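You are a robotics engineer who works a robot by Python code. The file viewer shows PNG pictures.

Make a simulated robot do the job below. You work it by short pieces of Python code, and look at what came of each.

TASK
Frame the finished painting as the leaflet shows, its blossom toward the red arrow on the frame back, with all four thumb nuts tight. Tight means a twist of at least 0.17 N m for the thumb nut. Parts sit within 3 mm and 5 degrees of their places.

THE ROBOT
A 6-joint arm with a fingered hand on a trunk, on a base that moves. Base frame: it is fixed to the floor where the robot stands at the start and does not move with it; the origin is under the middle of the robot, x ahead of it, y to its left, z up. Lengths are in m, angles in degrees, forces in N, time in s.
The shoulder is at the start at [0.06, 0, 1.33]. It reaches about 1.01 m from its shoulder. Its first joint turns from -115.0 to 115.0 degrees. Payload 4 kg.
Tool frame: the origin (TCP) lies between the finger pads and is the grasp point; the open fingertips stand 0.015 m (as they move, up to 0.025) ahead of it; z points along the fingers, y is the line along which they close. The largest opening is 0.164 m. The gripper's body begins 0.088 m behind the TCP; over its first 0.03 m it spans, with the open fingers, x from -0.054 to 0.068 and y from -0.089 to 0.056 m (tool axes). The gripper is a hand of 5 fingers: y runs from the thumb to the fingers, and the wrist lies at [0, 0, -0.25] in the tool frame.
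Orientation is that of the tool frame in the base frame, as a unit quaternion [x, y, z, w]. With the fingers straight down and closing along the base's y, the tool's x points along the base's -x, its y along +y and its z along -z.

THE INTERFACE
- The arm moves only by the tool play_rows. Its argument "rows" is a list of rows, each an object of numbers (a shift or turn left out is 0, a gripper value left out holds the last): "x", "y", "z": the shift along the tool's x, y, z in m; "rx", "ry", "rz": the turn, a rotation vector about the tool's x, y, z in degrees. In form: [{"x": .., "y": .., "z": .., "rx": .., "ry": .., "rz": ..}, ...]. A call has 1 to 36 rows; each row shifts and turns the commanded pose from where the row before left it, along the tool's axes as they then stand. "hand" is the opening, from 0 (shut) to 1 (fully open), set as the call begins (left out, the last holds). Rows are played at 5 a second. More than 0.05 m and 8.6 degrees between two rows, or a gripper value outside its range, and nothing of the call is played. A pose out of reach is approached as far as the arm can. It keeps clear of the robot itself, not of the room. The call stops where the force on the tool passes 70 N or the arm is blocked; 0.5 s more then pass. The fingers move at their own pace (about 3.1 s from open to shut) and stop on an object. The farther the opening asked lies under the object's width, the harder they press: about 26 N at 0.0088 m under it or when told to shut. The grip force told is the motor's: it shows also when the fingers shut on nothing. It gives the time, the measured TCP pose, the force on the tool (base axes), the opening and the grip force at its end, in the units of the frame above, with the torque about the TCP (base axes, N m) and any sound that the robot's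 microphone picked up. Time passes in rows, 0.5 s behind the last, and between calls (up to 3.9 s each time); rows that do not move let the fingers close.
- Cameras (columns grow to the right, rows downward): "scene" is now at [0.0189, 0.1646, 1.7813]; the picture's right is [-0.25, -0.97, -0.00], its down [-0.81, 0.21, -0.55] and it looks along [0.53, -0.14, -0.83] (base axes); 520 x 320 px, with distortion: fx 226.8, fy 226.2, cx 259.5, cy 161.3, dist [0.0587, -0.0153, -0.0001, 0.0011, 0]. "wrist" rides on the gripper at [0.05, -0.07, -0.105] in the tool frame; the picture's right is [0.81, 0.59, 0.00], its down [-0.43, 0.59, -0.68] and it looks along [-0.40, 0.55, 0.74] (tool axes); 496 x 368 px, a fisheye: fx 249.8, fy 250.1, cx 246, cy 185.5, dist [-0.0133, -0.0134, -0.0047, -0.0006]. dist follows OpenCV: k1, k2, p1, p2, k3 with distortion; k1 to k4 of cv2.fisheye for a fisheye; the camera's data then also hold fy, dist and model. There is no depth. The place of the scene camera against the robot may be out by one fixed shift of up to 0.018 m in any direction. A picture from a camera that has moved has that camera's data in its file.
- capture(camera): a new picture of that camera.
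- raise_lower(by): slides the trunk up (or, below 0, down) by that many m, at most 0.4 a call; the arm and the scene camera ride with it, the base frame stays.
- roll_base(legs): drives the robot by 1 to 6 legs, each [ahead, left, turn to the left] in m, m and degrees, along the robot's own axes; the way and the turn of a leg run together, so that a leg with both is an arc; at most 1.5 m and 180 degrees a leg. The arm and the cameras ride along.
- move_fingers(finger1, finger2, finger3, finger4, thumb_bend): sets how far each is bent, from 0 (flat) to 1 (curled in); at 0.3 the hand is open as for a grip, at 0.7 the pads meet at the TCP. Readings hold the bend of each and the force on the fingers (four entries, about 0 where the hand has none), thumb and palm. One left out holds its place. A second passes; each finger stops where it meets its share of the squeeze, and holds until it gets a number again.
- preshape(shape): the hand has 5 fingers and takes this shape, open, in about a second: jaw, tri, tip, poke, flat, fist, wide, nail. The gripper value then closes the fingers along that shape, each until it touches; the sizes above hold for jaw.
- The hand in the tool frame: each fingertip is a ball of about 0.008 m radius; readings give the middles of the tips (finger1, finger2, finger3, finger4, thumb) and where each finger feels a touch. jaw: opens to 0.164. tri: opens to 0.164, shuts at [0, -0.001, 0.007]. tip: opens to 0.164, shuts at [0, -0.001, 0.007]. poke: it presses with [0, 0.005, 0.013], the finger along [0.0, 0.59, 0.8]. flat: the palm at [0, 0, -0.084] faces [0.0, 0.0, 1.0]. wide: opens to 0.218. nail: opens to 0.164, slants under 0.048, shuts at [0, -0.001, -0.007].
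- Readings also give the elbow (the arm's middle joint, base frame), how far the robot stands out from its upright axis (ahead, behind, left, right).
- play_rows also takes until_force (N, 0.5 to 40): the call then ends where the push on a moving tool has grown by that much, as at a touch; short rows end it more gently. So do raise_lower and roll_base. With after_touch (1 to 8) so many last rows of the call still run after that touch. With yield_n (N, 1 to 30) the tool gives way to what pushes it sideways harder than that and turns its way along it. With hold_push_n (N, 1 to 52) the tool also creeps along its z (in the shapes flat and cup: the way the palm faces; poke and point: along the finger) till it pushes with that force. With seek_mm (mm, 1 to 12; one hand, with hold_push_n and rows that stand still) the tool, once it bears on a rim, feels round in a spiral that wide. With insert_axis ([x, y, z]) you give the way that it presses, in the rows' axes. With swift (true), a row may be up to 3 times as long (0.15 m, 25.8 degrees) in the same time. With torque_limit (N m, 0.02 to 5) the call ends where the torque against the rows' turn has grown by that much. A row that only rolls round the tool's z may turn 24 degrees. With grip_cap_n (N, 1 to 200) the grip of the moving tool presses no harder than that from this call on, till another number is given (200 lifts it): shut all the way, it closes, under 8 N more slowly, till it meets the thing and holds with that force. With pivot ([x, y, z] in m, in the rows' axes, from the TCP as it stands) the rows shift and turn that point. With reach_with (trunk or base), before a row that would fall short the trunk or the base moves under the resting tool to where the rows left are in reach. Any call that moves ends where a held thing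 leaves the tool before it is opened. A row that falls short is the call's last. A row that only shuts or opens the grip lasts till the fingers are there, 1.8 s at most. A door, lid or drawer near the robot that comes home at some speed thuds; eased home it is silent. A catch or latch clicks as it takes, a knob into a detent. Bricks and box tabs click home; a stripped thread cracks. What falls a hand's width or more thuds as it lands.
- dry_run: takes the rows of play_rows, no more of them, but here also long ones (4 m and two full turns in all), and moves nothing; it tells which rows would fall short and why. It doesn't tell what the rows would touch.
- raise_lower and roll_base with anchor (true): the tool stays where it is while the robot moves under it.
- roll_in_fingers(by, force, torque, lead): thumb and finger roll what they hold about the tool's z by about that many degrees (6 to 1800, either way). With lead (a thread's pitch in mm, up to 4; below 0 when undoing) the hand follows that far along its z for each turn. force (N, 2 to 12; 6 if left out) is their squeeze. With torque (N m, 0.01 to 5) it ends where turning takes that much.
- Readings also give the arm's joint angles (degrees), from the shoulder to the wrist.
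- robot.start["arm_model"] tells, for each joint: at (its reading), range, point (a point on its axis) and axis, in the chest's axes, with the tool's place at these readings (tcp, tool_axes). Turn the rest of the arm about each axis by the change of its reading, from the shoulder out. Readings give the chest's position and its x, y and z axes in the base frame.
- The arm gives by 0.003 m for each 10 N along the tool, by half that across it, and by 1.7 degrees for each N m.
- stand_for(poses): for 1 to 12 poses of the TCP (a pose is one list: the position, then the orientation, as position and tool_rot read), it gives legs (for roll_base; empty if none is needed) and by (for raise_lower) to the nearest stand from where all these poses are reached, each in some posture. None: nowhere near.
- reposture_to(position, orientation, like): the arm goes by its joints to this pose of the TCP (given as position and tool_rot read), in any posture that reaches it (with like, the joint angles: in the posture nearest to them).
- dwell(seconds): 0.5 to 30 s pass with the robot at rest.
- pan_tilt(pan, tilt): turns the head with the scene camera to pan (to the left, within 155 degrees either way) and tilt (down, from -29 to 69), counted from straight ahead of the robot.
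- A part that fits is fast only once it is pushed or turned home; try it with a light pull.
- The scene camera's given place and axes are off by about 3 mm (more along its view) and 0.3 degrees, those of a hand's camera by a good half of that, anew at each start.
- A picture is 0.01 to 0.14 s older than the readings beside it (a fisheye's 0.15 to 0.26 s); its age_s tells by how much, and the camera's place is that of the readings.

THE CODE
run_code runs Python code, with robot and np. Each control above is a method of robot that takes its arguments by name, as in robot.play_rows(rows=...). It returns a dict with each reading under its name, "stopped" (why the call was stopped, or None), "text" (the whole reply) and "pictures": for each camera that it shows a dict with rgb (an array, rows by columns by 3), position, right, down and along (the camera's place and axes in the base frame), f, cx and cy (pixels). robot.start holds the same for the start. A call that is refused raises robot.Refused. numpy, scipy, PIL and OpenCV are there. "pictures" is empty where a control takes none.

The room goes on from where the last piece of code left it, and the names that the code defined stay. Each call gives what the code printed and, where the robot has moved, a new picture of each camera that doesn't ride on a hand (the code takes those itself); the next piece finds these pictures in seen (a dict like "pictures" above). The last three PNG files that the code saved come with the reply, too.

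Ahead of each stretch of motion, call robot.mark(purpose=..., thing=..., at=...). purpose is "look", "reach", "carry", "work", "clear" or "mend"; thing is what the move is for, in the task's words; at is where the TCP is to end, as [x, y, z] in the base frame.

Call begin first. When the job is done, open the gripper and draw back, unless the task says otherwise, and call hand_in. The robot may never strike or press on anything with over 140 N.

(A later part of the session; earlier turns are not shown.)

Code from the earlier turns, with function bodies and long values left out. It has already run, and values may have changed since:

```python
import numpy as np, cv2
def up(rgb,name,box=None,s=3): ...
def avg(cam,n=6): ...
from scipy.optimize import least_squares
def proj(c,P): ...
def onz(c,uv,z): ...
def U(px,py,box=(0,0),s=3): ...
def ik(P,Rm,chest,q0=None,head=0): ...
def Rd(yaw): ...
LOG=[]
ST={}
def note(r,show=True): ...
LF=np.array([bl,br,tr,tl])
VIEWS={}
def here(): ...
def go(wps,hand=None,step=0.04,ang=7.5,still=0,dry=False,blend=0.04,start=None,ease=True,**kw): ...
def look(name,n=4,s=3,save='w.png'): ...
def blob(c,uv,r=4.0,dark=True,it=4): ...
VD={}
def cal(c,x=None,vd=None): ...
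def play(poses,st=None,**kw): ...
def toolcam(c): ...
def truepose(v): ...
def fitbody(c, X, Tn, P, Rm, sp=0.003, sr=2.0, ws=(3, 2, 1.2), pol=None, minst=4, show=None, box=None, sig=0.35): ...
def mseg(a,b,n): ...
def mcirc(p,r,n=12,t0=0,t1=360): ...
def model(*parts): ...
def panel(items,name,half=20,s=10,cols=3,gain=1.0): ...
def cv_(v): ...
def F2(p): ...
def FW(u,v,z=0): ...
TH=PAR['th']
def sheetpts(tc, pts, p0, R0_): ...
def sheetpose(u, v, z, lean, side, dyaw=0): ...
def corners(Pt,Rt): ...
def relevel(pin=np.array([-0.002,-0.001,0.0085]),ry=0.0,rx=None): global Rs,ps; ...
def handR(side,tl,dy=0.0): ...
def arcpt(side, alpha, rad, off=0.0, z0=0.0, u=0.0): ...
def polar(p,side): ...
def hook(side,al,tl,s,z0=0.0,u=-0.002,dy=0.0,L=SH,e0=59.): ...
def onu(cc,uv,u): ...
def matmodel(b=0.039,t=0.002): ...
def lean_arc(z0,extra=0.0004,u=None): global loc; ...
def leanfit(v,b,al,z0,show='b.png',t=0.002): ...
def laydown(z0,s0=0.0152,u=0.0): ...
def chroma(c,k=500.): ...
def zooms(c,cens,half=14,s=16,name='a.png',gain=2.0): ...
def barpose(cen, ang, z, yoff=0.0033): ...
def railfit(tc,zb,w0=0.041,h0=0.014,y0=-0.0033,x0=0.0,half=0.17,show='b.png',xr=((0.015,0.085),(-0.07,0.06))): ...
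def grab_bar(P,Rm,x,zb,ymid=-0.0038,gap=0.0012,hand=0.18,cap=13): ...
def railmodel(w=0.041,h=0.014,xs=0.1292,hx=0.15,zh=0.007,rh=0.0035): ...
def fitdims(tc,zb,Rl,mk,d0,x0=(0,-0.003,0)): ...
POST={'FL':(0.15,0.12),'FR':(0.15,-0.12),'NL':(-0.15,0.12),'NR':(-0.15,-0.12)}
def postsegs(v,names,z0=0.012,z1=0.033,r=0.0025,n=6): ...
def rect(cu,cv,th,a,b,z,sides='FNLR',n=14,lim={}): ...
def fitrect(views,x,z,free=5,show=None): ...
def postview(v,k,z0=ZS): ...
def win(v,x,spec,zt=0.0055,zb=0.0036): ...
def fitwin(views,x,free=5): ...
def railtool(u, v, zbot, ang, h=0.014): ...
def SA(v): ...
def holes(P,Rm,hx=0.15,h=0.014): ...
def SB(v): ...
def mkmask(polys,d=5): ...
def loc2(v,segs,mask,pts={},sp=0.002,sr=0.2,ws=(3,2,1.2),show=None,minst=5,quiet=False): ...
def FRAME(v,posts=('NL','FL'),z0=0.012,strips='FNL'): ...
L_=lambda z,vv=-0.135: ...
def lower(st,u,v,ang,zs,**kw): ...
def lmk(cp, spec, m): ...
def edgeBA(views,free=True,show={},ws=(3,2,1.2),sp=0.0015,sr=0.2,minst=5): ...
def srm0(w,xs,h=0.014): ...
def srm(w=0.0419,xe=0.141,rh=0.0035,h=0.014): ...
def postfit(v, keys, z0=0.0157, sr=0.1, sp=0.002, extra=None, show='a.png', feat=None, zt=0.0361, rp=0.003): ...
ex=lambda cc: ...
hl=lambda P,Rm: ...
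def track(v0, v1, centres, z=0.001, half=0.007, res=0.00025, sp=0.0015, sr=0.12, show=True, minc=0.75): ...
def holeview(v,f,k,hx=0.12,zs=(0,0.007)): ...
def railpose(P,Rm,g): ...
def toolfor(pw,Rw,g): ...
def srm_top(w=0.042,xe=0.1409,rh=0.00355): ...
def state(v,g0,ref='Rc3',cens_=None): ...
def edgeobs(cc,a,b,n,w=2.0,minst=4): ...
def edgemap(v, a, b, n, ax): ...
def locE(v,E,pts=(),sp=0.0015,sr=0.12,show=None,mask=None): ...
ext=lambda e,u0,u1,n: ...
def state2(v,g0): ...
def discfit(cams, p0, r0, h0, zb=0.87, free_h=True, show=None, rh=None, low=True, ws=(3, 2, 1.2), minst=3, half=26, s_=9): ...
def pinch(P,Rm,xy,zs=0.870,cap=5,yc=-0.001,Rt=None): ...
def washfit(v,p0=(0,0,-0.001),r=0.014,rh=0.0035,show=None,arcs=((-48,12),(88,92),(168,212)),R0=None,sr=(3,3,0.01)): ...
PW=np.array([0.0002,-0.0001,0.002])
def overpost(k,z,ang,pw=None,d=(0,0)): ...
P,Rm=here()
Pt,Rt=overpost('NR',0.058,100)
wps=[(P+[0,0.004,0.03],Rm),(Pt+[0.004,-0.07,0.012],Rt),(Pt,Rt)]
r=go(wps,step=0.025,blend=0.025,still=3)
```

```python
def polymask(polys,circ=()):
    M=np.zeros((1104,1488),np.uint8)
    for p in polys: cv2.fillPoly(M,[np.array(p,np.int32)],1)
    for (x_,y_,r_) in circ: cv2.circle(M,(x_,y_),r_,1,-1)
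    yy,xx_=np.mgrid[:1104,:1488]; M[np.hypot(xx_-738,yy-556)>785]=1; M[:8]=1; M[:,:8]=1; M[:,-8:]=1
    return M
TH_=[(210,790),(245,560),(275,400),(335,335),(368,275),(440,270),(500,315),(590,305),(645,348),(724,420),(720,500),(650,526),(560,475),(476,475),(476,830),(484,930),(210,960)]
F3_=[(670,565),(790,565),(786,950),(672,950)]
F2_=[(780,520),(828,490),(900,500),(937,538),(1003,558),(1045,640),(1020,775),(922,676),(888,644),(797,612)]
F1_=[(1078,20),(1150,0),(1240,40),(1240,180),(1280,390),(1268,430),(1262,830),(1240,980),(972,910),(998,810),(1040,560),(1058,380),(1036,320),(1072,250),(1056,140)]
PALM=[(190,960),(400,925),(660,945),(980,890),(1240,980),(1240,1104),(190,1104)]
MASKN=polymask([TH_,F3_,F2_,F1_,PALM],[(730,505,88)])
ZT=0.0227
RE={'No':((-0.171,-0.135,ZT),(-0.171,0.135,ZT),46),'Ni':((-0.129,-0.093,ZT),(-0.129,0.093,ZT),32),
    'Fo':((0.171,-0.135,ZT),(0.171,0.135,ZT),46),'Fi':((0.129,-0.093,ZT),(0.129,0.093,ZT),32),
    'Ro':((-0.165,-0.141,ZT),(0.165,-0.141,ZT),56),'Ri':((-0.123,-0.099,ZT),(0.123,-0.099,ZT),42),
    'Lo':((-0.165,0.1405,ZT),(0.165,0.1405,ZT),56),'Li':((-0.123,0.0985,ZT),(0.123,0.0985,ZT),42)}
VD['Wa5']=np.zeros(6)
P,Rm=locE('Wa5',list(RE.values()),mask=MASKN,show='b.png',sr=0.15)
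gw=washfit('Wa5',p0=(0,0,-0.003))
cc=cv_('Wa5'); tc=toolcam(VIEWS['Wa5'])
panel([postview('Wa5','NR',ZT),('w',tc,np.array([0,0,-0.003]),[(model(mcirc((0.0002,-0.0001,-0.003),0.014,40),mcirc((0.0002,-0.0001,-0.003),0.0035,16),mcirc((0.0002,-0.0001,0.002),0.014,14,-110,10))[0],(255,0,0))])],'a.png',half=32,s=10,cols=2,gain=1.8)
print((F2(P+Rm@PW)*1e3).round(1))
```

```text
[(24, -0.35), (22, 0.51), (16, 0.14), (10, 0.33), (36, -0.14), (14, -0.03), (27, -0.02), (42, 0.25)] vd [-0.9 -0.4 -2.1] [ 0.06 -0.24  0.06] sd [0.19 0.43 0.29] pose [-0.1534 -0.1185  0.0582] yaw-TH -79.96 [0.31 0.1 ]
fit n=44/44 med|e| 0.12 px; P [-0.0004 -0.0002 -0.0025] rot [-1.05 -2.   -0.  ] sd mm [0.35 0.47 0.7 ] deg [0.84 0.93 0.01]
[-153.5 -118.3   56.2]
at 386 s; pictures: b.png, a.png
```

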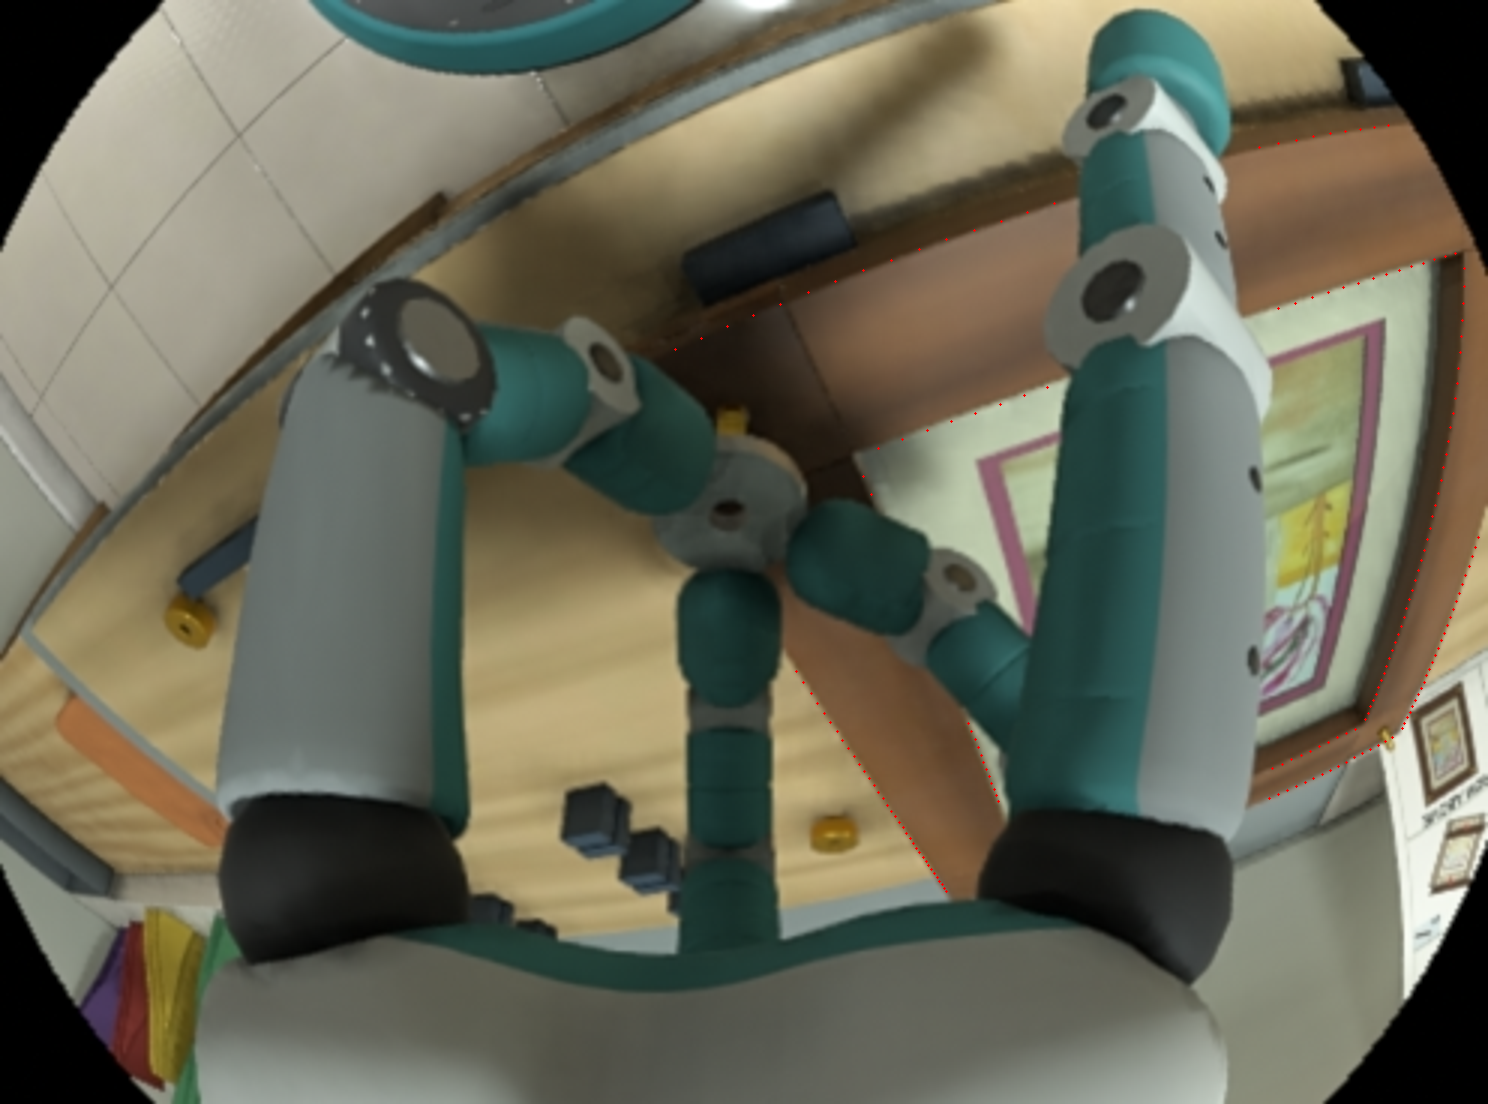

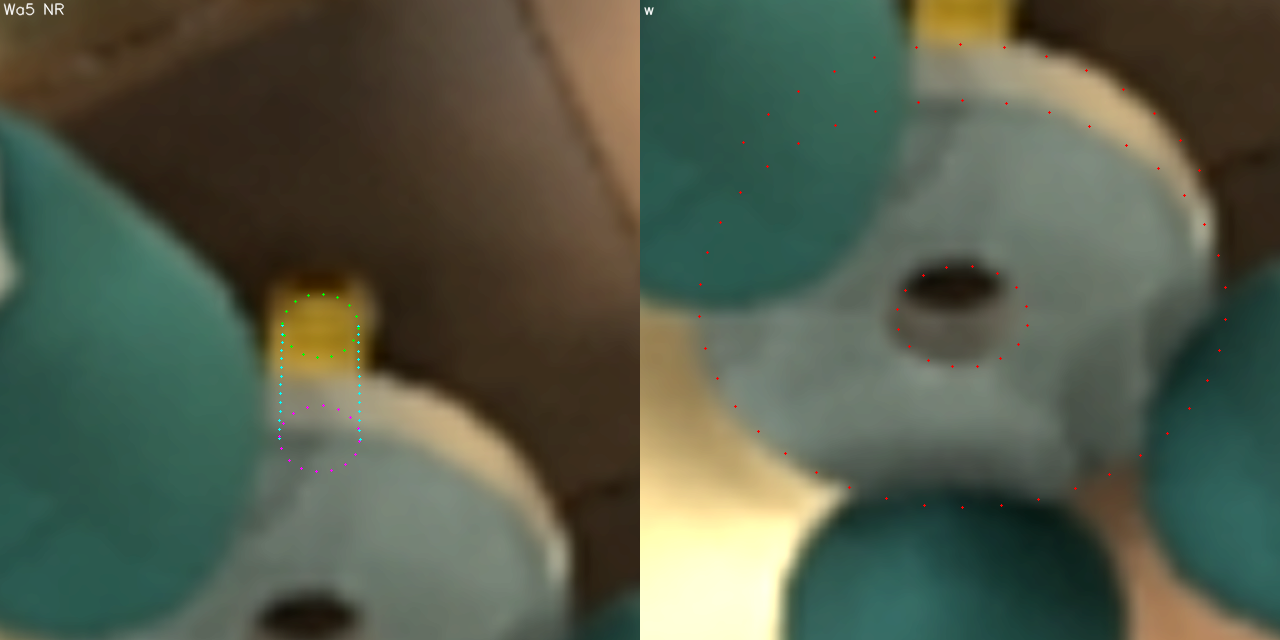

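```python
def mapedges(v,keys,mask,E=RE):
    # offsets of the rails' edges as this (localised) view shows them
    out=[]; cc=cv_(v)
    for k in keys:
        a,b,n=E[k]; a=np.array(a,float); b=np.array(b,float); e=np.eye(3)[0 if k[0] in 'NF' else 1]; good=True
        for w in (2,1.2):
            X,q,nn,ok=edgeobs(cc,a,b,n,w); ij=np.clip(np.round(q*3+1).astype(int),0,[1487,1103]); ok&=mask[ij[:,1],ij[:,0]]==0
            if ok.sum()<5: good=False; break
            s=least_squares(lambda x:np.r_[(((proj(cc,mseg(FW(*(a+x[0]*e)),FW(*(b+x[1]*e)),n)[0])-q)*nn).sum(1))[ok]/0.3,(x[0]-x[1])/0.002],[0,0],loss='cauchy',x_scale=1e-3)
            a=a+s.x[0]*e; b=b+s.x[1]*e
        if good: out.append((a,b,n))
    return out
EW=mapedges('Wa5',list(RE),MASKN); print([((a*1e3).round(1).tolist(),(b*1e3).round(1).tolist()) for a,b,n in EW])
PW=np.array([-0.0001,-0.0003,0.002])
Pt,Rt=overpost('NR',0.0390,100); A=overpost('NR',0.045,100)[0]
r=go([(A,Rt),(Pt,Rt)],start=(P,Rm),step=0.005,ang=1,blend=0.003,still=3)
c=look('Wa6',n=8); VD['Wa6']=np.zeros(6)
P,Rm=locE('Wa6',EW,mask=MASKN,sr=0.15); gw=washfit('Wa6',p0=(0,0,-0.003)); print((F2(P+Rm@PW)*1e3).round(1))
```

```text
[([-170.9, -135.0, 22.7], [-170.6, 135.0, 22.7]), ([-129.9, -93.0, 22.7], [-129.2, 93.0, 22.7]), ([170.3, -135.0, 22.7], [170.3, 135.0, 22.7]), ([127.1, -93.0, 22.7], [127.8, 93.0, 22.7]), ([-165.0, -140.1, 22.7], [165.0, -141.9, 22.7]), ([-123.0, -99.3, 22.7], [123.0, -98.8, 22.7]), ([-165.0, 140.5, 22.7], [165.0, 140.4, 22.7]), ([-123.0, 98.4, 22.7], [123.0, 99.6, 22.7])]
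t=387.9 P [0.4855, -0.2026, 0.9257] z [ 0.002 -0.001 -1.   ] y [0.949 0.316 0.001] F [-1.2, -0.9, 0.9] T [0.02, 0.0, -0.03] w 0.0217 g 4.6 stop None
   > mean force: [-0.2, -0.08, -0.23]
   > touch: [-, [0.0047, 0.0116, -0.0005], [-0.0057, 0.0114, -0.0013], -, [-0.0035, -0.0141, -0.0008]]
   > joints allow a turn about the tool's z of: [170.0, -180.0]
   cam-TCP [ 0.4865 -0.2018  0.9259] err mm [ 1.6 -0.1  2.3] deg [-0.05 -0.21  0.11]
[(22, -0.07), (20, 0.03), (18, -0.01), (12, 0.03), (32, -0.02), (10, 0.29), (21, 0.04), (31, -0.01)] vd [-1.6 -0.4 -1.4] [ 0.22 -0.16 -0.06] sd [0.19 0.46 0.28] pose [-0.1495 -0.1201  0.042 ] yaw-TH -79.94 [ 0.16 -0.37]
fit n=44/44 med|e| 0.19 px; P [-0.0001 -0.0003 -0.0025] rot [-1.28 -2.26 -0.  ] sd mm [0.39 0.5  0.76] deg [0.92 0.92 0.01]
[-149.7 -120.3   40. ]
at 388 s; pictures: scene, w.png
```

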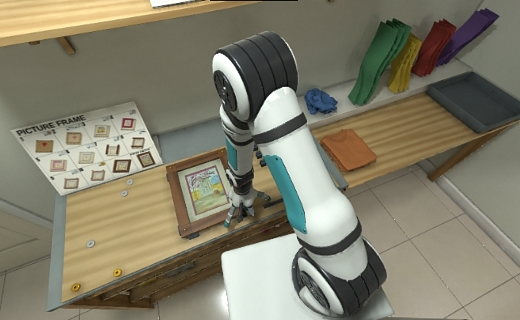

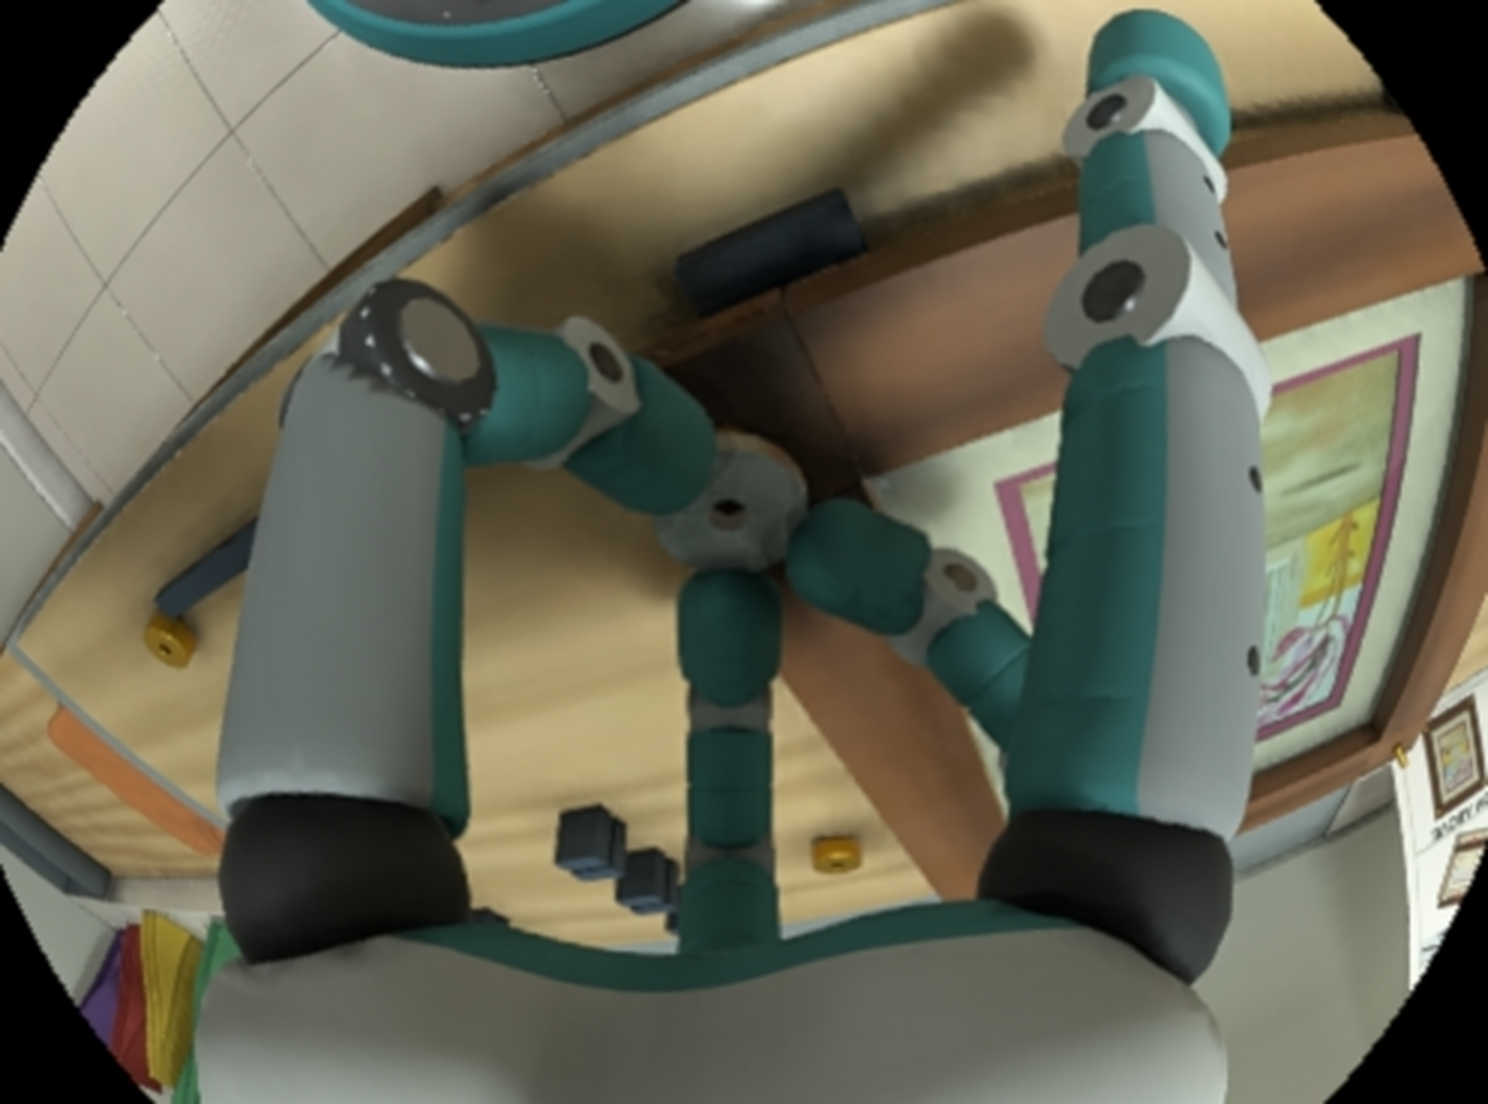

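```python
def washdown(P,Rm,k,ang,zs=(0.039,0.038,0.037,0.036,0.035,0.034,0.0325,0.031,0.029,0.027,0.0255,0.0245,0.0235,0.0225,0.0215),uf=2.5,d=(0,0)):
    r=play([overpost(k,z,ang,d=d) for z in zs],(P,Rm),until_force=uf,still=1); print(r['bend'],r['finger forces']); return r
r=washdown(P,Rm,'NR',100)
c=look('Wa7',n=6); VD['Wa7']=np.zeros(6)
P,Rm=locE('Wa7',EW,mask=MASKN,sr=0.15); print((F2(P+Rm@PW)*1e3).round(1))
```

```text
t=391.3 P [0.485, -0.2025, 0.9078] z [-0.006 -0.005 -1.   ] y [ 0.949  0.315 -0.008] F [0.8, 0.7, 0.9] T [0.01, -0.02, 0.01] w 0.0215 g 5.1 stop None
   > touch: [-, [0.0048, 0.0125, -0.0015], [-0.0054, 0.0121, -0.0011], -, [-0.0034, -0.0129, -0.0012]]
   > joints allow a turn about the tool's z of: [170.0, -180.0]
   cam-TCP [ 0.4847 -0.2019  0.9082] yaw -71.79
[0.19, 0.71, 0.71, 0.23, 0.59] [0.0, 2.5, 2.2, 0.0, 3.6, 0.1]
[(18, -0.04), (16, -0.01), (19, -0.02), (13, -0.0), (26, -0.04), (12, 0.26), (16, 0.03), (23, -0.03)] vd [-0.5  0.2 -0.8] [ 0.09 -0.09  0.07] sd [0.17 0.33 0.28] pose [-0.1501 -0.1196  0.0249] yaw-TH -79.97 [-0.2   0.17]
[-150.4 -119.8   22.9]
at 391 s; pictures: scene, w.png
```

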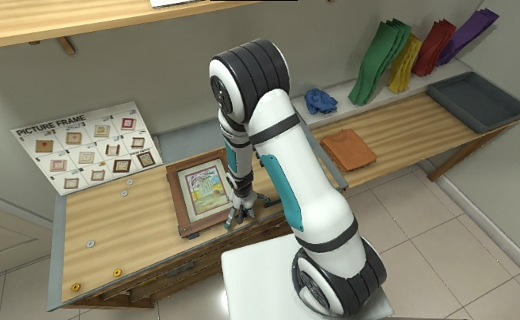

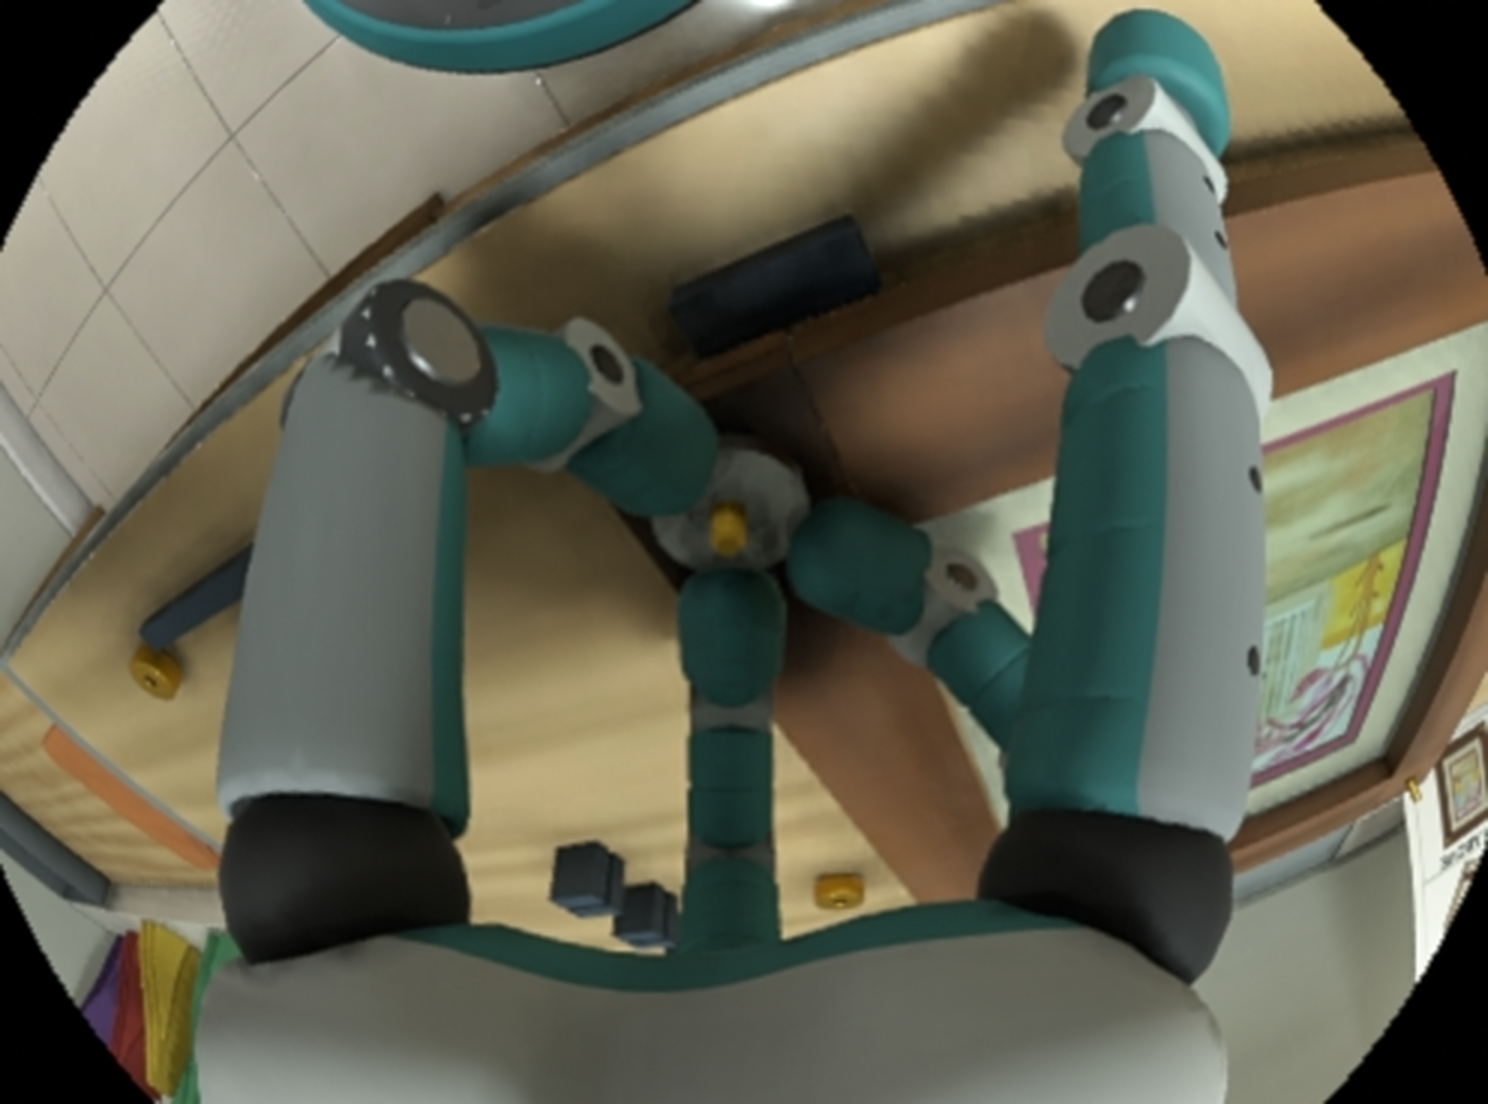

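```python
robot.mark(purpose='clear',thing='washer',at=[float(a) for a in P+[0,0,0.06]])
r=note(robot.play_rows(rows=[dict(x=0.0)]*3,hand=0.24),False); print(r['ft_force'],r['finger forces'],r['bend'])
r=go([(P+[0,0,0.06],Rm)],start=(P,Rm),step=0.02); print(r['bend'])
print({k:ST[k] for k in ST if k.startswith('robot') or k.startswith('chest') or k.startswith('trunk') or k.startswith('stands')})
W3=FW(-0.0468,0.4608,-0.0126)
robot.mark(purpose='reach',thing='washer',at=[float(a) for a in W3])
r=note(robot.roll_base(legs=[[-0.041,0.297,0]]))
print({k:ST[k] for k in ST if k.startswith('robot') or k.startswith('chest') or k.startswith('trunk') or k.startswith('stands')})
c=look('Wa8',n=4); s=avg('scene',6); VIEWS['S5']=s; up(s['rgb'],'a.png',None,3)
```

```text
[-0.2, -0.3, -0.6] [0.0, 0.0, 0.0, 0.1, 0.1, 0.1] [0.05, 0.65, 0.65, 0.0, 0.54]
t=394.8 P [0.4853, -0.2025, 0.9678] z [-0.006 -0.005 -1.   ] y [ 0.949  0.315 -0.008] F [0.4, 0.6, -0.2] T [0.01, 0.03, -0.02] w 0.0396 g 0.0 stop None
   > joints allow a turn about the tool's z of: [170.0, -170.0]
   cam-TCP [ 0.485  -0.201   0.9692] err mm [0.5 0.5 1.8] deg [-0.16  0.06  0.09]
[0.0, 0.65, 0.65, 0.0, 0.54]
{'trunk travel left (down, up)': [-0.858, 0.132], 'robot x, y, heading': [0.096, -0.3268, 0.2], 'stands out': [0.469, 0.345, 0.313, 0.313], 'chest position': [0.0977, -0.3258, 1.3297], 'chest axes': [[1.0, 0.0003, -0.001], [-0.0003, 1.0, -0.0014], [0.001, 0.0014, 1.0]]}
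t=397.5 P [0.4429, 0.0945, 0.9676] z [-0.006 -0.005 -1.   ] y [ 0.949  0.315 -0.008] F [-0.1, -0.1, 0.4] T [0.02, -0.06, -0.01] w 0.0396 g 0.0 stop None
{'trunk travel left (down, up)': [-0.858, 0.132], 'robot x, y, heading': [0.0516, -0.028, 0.1], 'stands out': [0.469, 0.343, 0.308, 0.308], 'chest position': [0.0562, -0.0289, 1.329], 'chest axes': [[1.0, 0.0001, -0.0011], [-0.0001, 1.0, -0.0017], [0.0011, 0.0017, 1.0]]}
at 398 s; pictures: scene, w.png, a.png
```

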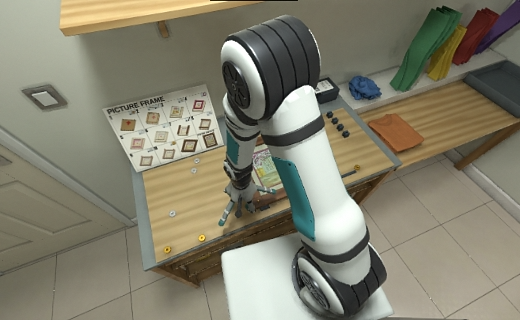

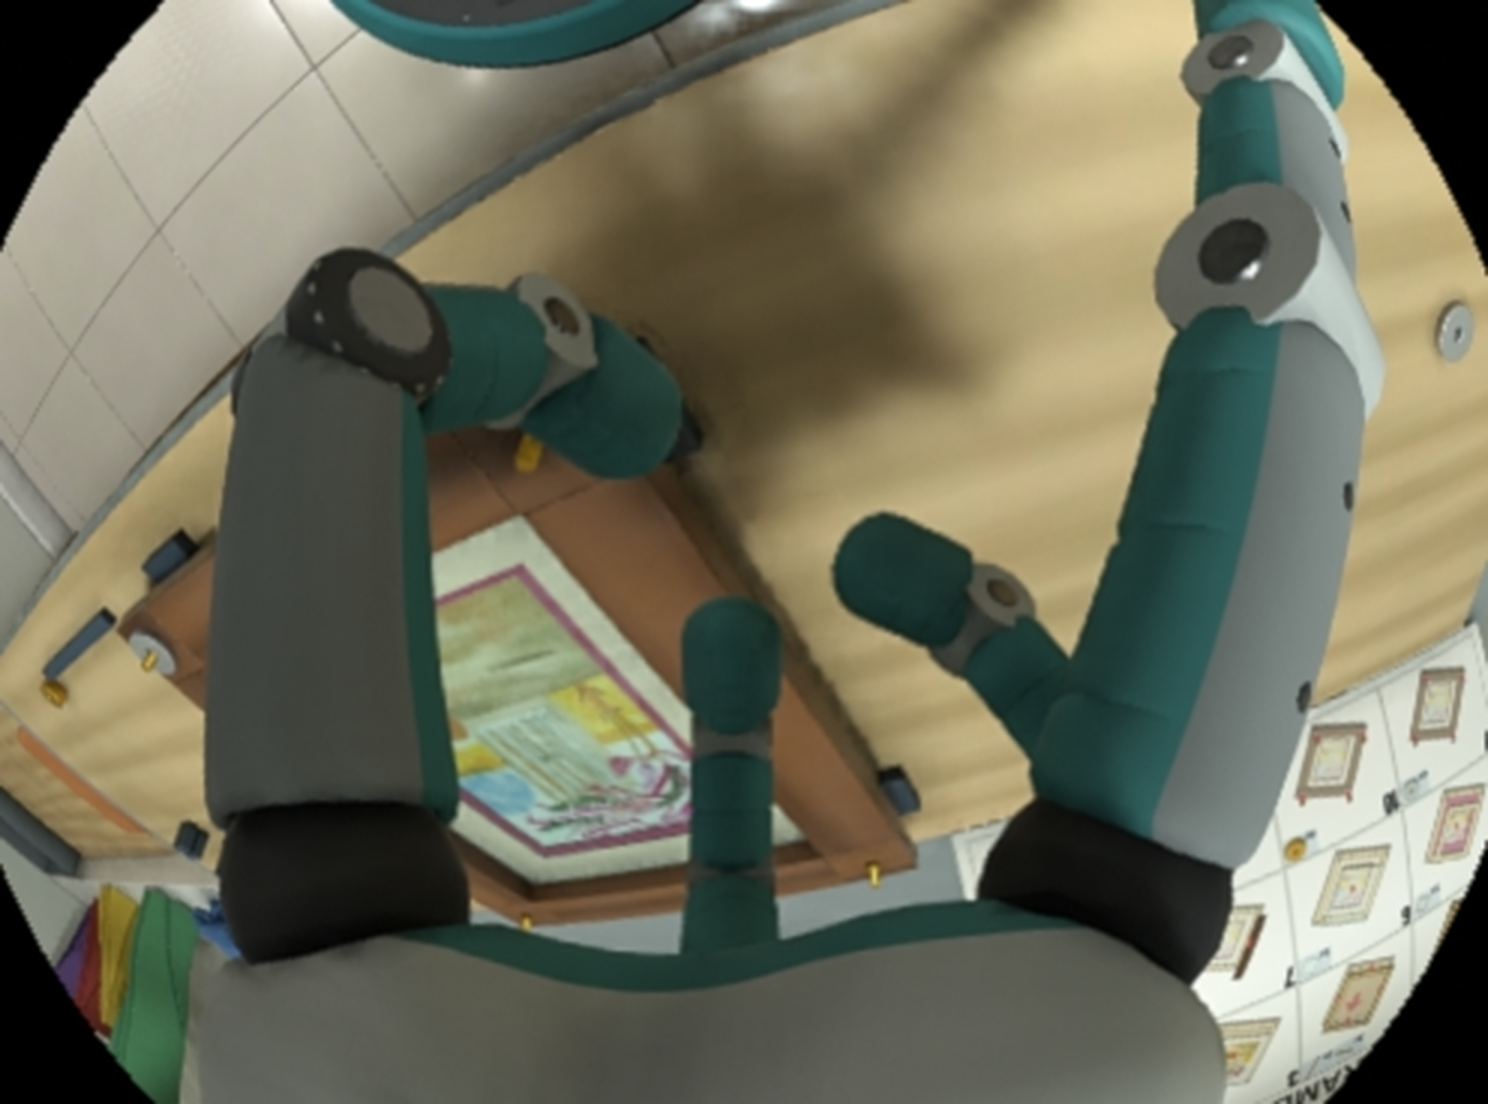

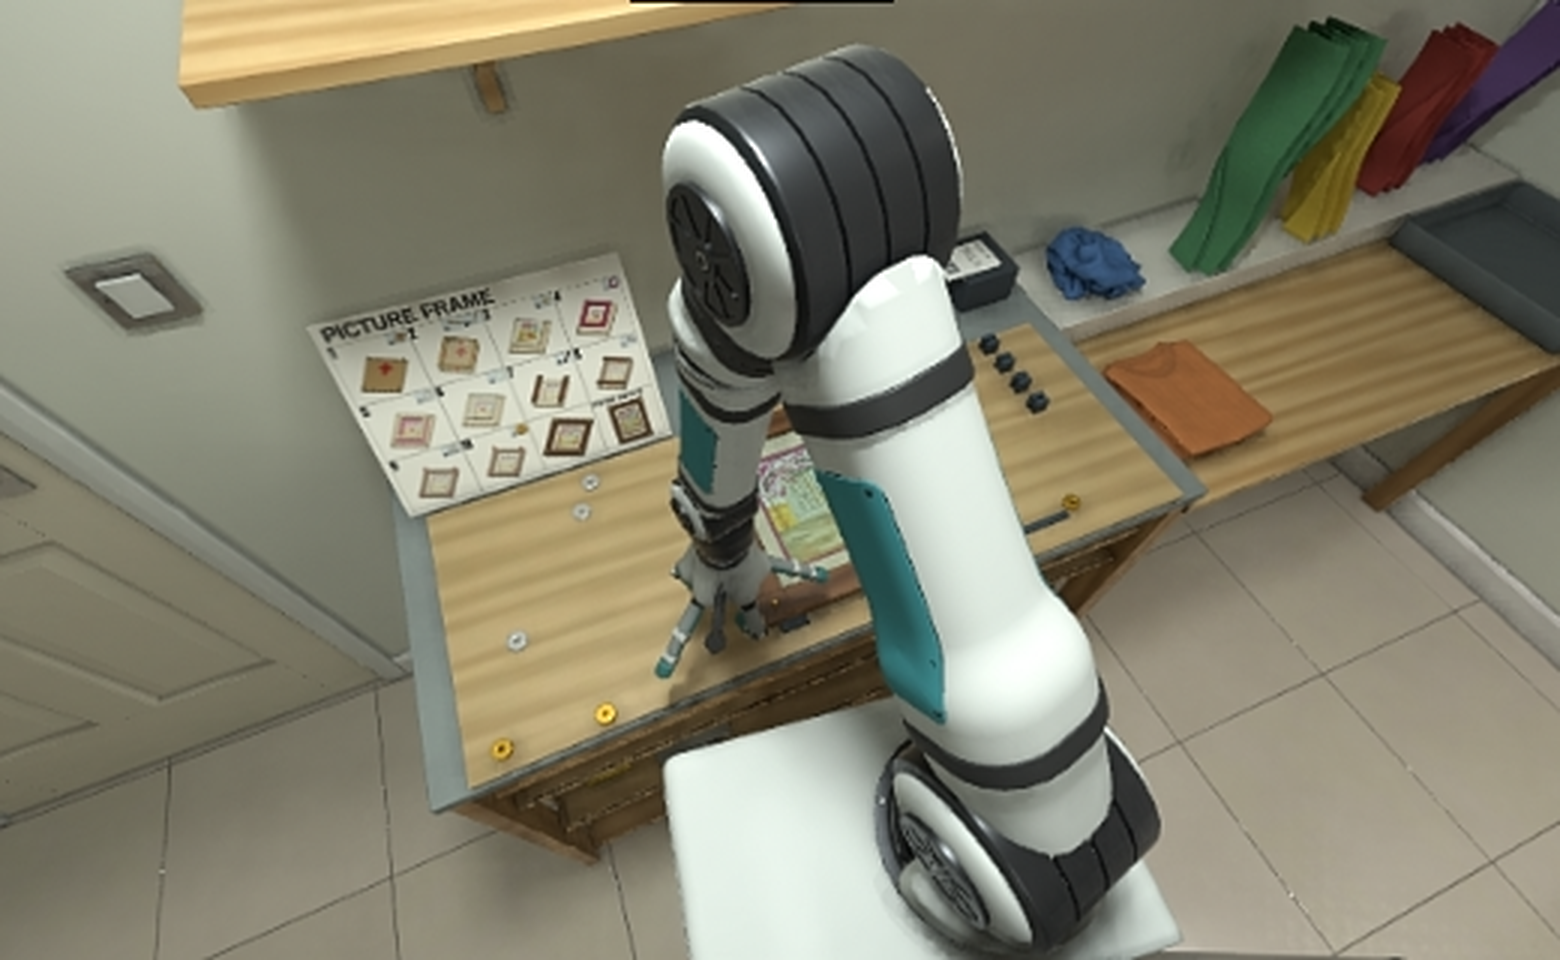

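```python
MASKNO=polymask([[(200,790),(230,400),(285,290),(340,240),(420,250),(470,280),(560,265),(610,320),(690,400),(670,480),(600,485),(500,440),(440,440),(465,820),(484,930),(210,960)],[(672,590),(790,590),(786,950),(672,950)],[(825,540),(880,505),(980,545),(1040,590),(1080,650),(1035,775),(925,660),(835,615)],[(1185,0),(1350,0),(1360,200),(1392,390),(1270,860),(1240,980),(972,910),(1025,780),(1120,520),(1150,280),(1190,200)],PALM])
VD['Wa8']=np.zeros(6); P,Rm=locE('Wa8',list(RE.values()),mask=MASKNO,sr=0.15,sp=0.003)
cs=cal(VIEWS['S5']); OBJ={}
for k,q,z in (('w1',(591,483),0.875),('w2',(582,512),0.875),('w3',(517,640),0.875),('n3',(605,713),0.882),('n4',(503,749),0.882),('n2',(1071,502),0.882)):
    p=onz(cs,U(*q),z); OBJ[k]=p; print(k,p.round(4),(F2(p)*1e3).round(1))
p=onz(cv_('Wa8'),U(1457,333),0.875); print('w3 wrist',p.round(4),(F2(p)*1e3).round(1))
ch=np.array(ST['chest position'])
for k,p,ang in (('w3',OBJ['w3'],100),('w2',OBJ['w2'],90),('w1',OBJ['w1'],90),('FR',FW(0.15,-0.12,0.06),60),('FL',FW(0.15,0.12,0.06),120),('n4',OBJ['n4'],100),('n2',OBJ['n2'],90)):
    print(k,ik(p,Rd(TH+ang-180),ch,ST['joint angles']))
# leaflet plane
S0=cal(VIEWS['S0']) if 'S0' in VIEWS else None
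for q in ((413,517),(673,435)): print('leaf foot',(F2(onz(cs,U(*q),0.871))*1e3).round(0))
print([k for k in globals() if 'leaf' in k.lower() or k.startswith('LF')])
```

```text
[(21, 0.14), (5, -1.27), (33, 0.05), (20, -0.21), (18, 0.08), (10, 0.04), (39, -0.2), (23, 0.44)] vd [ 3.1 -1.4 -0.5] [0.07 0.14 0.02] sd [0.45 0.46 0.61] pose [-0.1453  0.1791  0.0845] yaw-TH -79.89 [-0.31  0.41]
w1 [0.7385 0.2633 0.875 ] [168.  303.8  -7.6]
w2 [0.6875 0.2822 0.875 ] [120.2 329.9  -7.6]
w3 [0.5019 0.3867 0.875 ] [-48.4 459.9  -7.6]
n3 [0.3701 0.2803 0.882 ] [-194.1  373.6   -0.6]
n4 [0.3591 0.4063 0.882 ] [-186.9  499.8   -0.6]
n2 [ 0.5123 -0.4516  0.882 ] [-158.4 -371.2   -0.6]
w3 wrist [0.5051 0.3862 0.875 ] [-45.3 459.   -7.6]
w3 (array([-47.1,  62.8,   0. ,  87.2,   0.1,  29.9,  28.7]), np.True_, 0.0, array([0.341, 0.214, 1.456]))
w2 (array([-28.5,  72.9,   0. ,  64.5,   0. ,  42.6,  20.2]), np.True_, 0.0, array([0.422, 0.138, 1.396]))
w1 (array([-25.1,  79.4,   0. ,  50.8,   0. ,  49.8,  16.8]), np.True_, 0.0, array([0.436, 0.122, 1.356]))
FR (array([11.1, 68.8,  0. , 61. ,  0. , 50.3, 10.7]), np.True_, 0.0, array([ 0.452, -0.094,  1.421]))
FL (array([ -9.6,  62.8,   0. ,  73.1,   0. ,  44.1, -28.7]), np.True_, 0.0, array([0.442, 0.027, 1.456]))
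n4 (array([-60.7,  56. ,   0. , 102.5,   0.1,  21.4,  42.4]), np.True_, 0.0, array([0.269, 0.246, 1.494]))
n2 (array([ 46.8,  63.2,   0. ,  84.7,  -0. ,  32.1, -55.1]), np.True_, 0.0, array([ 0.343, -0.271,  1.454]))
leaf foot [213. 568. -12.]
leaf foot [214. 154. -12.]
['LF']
at 398 s; pictures: none, as the robot has not moved
```

```python
print(LF)
def hover(P,Rm,xy,ang,name,z=0.908,zt=None,hand=0.24,via=()):
    Rt=Rd(TH+ang-180); Pt=np.r_[xy[:2],z]; d=P[:2]-Pt[:2]; d/=np.linalg.norm(d)
    wps=list(via)+[(np.r_[Pt[:2]+0.04*d,zt or max(z+0.025,0.94)],Rt),(Pt,Rt)]
    r=go(wps,start=(P,Rm),hand=hand,step=0.035,blend=0.025,still=3); print(r['bend'])
    look(name,n=6); VD[name]=np.zeros(6); return truepose(name)
P,Rm=hover(P,Rm,(0.505,0.386),100,'Wb1')
def findwasher(v,guess):
    c=cv_(v); uv=proj(c,np.r_[guess[:2],0.875])[0]; uv=blob(c,uv,7.0); print(np.array(uv)*3)
    x,it=discfit([c],onz(c,uv,0.875),0.014,0.005,rh=0.0035,ws=(3,2,1.2),low=False,free_h=False); panel(it,'a.png',half=30,s=10,cols=1); return x
x=findwasher('Wb1',P)
```

```text
[[0.7492 0.5545 0.857 ]
 [0.8093 0.134  0.857 ]
 [0.9641 0.1561 1.1161]
 [0.9024 0.5763 1.1182]]
t=400.4 P [0.5023, 0.3871, 0.9091] z [-0.001 -0.004 -1.   ] y [ 0.949  0.314 -0.002] F [0.5, 0.5, 0.2] T [-0.02, -0.01, 0.01] w 0.0396 g 0.0 stop None
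   > mean force: [0.07, 0.01, -0.23]
   > joints allow a turn about the tool's z of: [140.0, -200.0]
   cam-TCP [0.5032 0.3875 0.9097] err mm [-1.8  1.5  1.7] deg [-0.16 -0.08  0.02]
[0.0, 0.65, 0.65, 0.0, 0.54]
[734.6894 412.1377]
xy [0.5057 0.3876] frame [-44.5 460.4] dia 28.1 h 5.0 hole 6.6 med 0.11
at 400 s; pictures: scene, w.png, a.png
```

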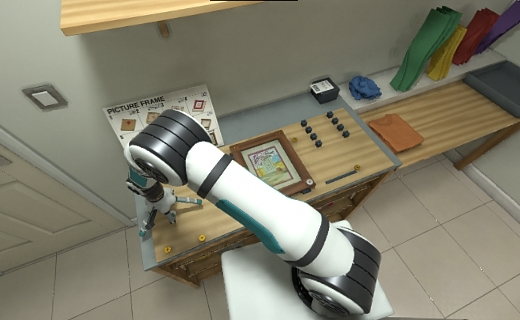

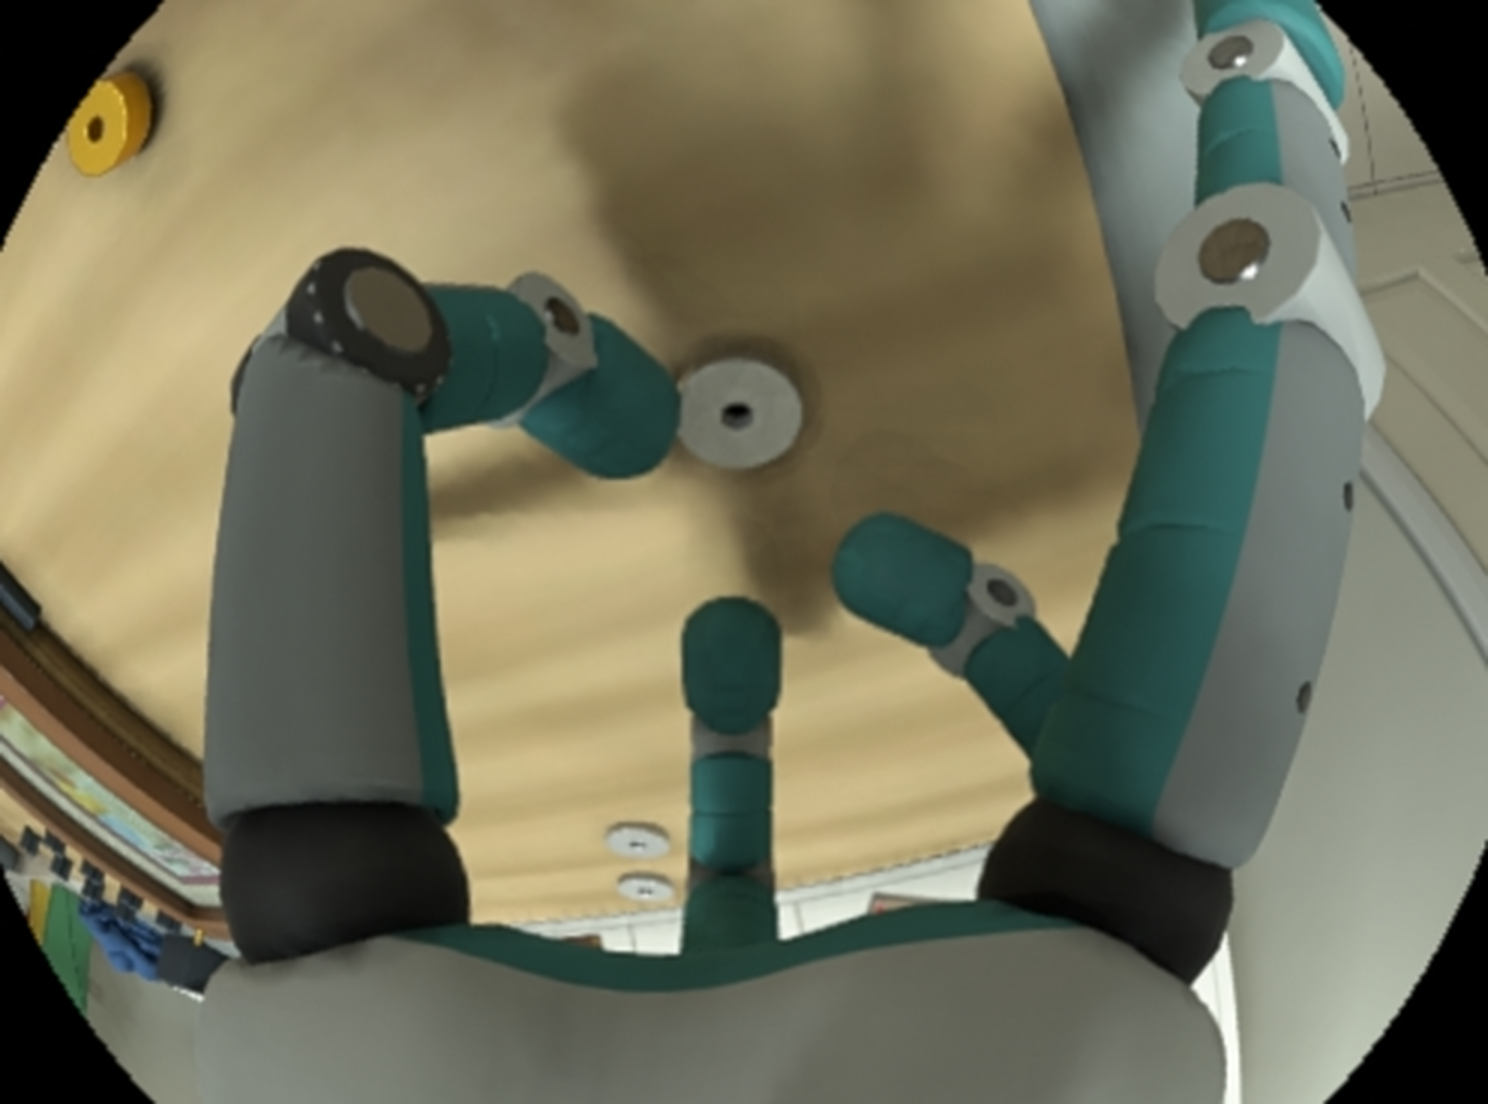

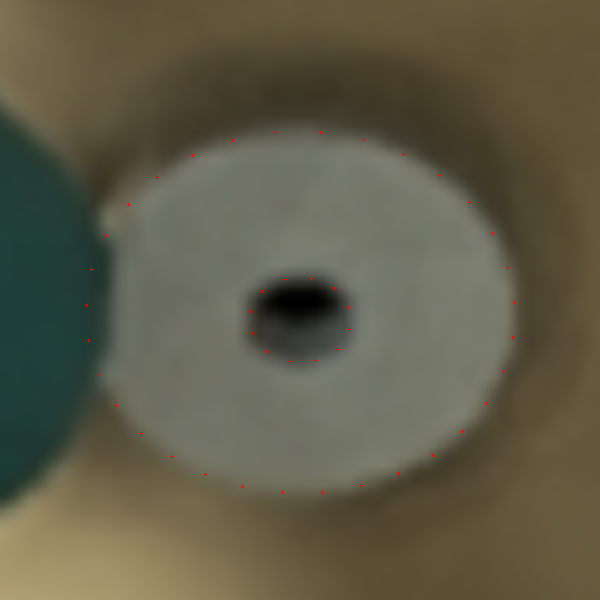

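```python
def pickwasher(P,Rm,xy,k,name):
    r=pinch(P,Rm,xy)
    if not r['stopped']: print('no touch'); return False
    r=note(robot.play_rows(rows=[dict(x=0.0)]*4,hand=0.0,grip_cap_n=5,hold_push_n=3)); print(r['bend'],r['finger forces'])
    if not(0.018<r['width']<0.03 and r['gripper_force']>3): look(name); return False
    robot.mark(purpose='carry',thing='washer',at=[float(a) for a in FW(*POST[k],0.025)])
    r=note(robot.play_rows(rows=[dict(z=-0.004),dict(z=-0.008),dict(z=-0.008),dict(z=-0.008)])); print(r['bend'],r['fingertips'],r['finger forces'])
    look(name,n=6); return 0.018<r['width']<0.03
ok=pickwasher(P,Rm,x[:2],'NL','Wb2'); print(ok)
gw=washfit('Wb2',p0=(0,0,-0.003),show='a.png')
```

```text
t=403.6 P [0.5038, 0.3867, 0.8699] z [-0.     0.003 -1.   ] y [0.949 0.316 0.   ] F [-0.5, -0.6, 0.8] T [-0.01, -0.02, 0.03] w 0.0396 g 0.1 stop stopped in row 11: the force on the tool changed by as much as was asked; the commanded pose now lies on the row's line, as far along as the tool got
   > touch: [-, -, -, -, [-0.0001, -0.0273, -0.0003]]
   > joints allow a turn about the tool's z of: [140.0, -200.0]
   > stopped in row 11: the force on the tool changed by as much as was asked; the commanded pose now lies on the row's line, as far along as the tool got
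   cam-TCP [0.5048 0.3872 0.8694] yaw -71.74
[[0.1132, -0.0375, -0.0113], [0.0158, 0.0216, -0.0074], [-0.0164, 0.0238, -0.0085], [-0.1136, -0.0368, -0.0104], [-0.0001, -0.0277, -0.0067]] [0.0, 0.1, 0.0, 0.0, 1.5, 0.0]
t=405.7 P [0.5047, 0.3876, 0.8699] z [-0.001 -0.002 -1.   ] y [ 0.949  0.314 -0.002] F [-1.4, 0.8, 5.2] T [-0.25, 0.06, -0.03] w 0.024 g 4.6 stop None
   > mean force: [-0.37, 0.35, 3.94]
   > touch: [[0.0971, -0.0342, 0.0006], [0.0084, 0.0098, -0.0042], [-0.0087, 0.0109, -0.004], [-0.106, -0.0348, 0.0008], [-0.0017, -0.0142, -0.0028]]
   > joints allow a turn about the tool's z of: [140.0, -200.0]
[0.16, 0.71, 0.71, 0.11, 0.58] [2.4, 1.8, 1.9, 3.3, 2.4, 0.0]
t=407.0 P [0.5047, 0.3854, 0.8958] z [-0.001 -0.002 -1.   ] y [ 0.95   0.313 -0.002] F [-0.3, 0.5, 0.4] T [-0.03, 0.02, 0.04] w 0.022 g 4.8 stop None
   > touch: [-, [0.0062, 0.0126, -0.0012], [-0.0073, 0.0116, -0.0007], -, [-0.0026, -0.0152, -0.0008]]
   > joints allow a turn about the tool's z of: [140.0, -200.0]
[0.21, 0.71, 0.71, 0.15, 0.59] [[0.0959, -0.0314, 0.0013], [0.0113, 0.0148, -0.0075], [-0.0115, 0.0152, -0.0074], [-0.1024, -0.0331, -0.0011], [-0.0005, -0.0192, -0.008]] [0.0, 1.8, 1.6, 0.1, 2.8, 0.0]
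True
fit n=44/44 med|e| 0.24 px; P [-0.0001  0.0006 -0.0018] rot [ 1.7  -0.25 -0.  ] sd mm [0.47 0.58 0.92] deg [1.09 1.04 0.01]
at 407 s; pictures: scene, w.png, a.png
```

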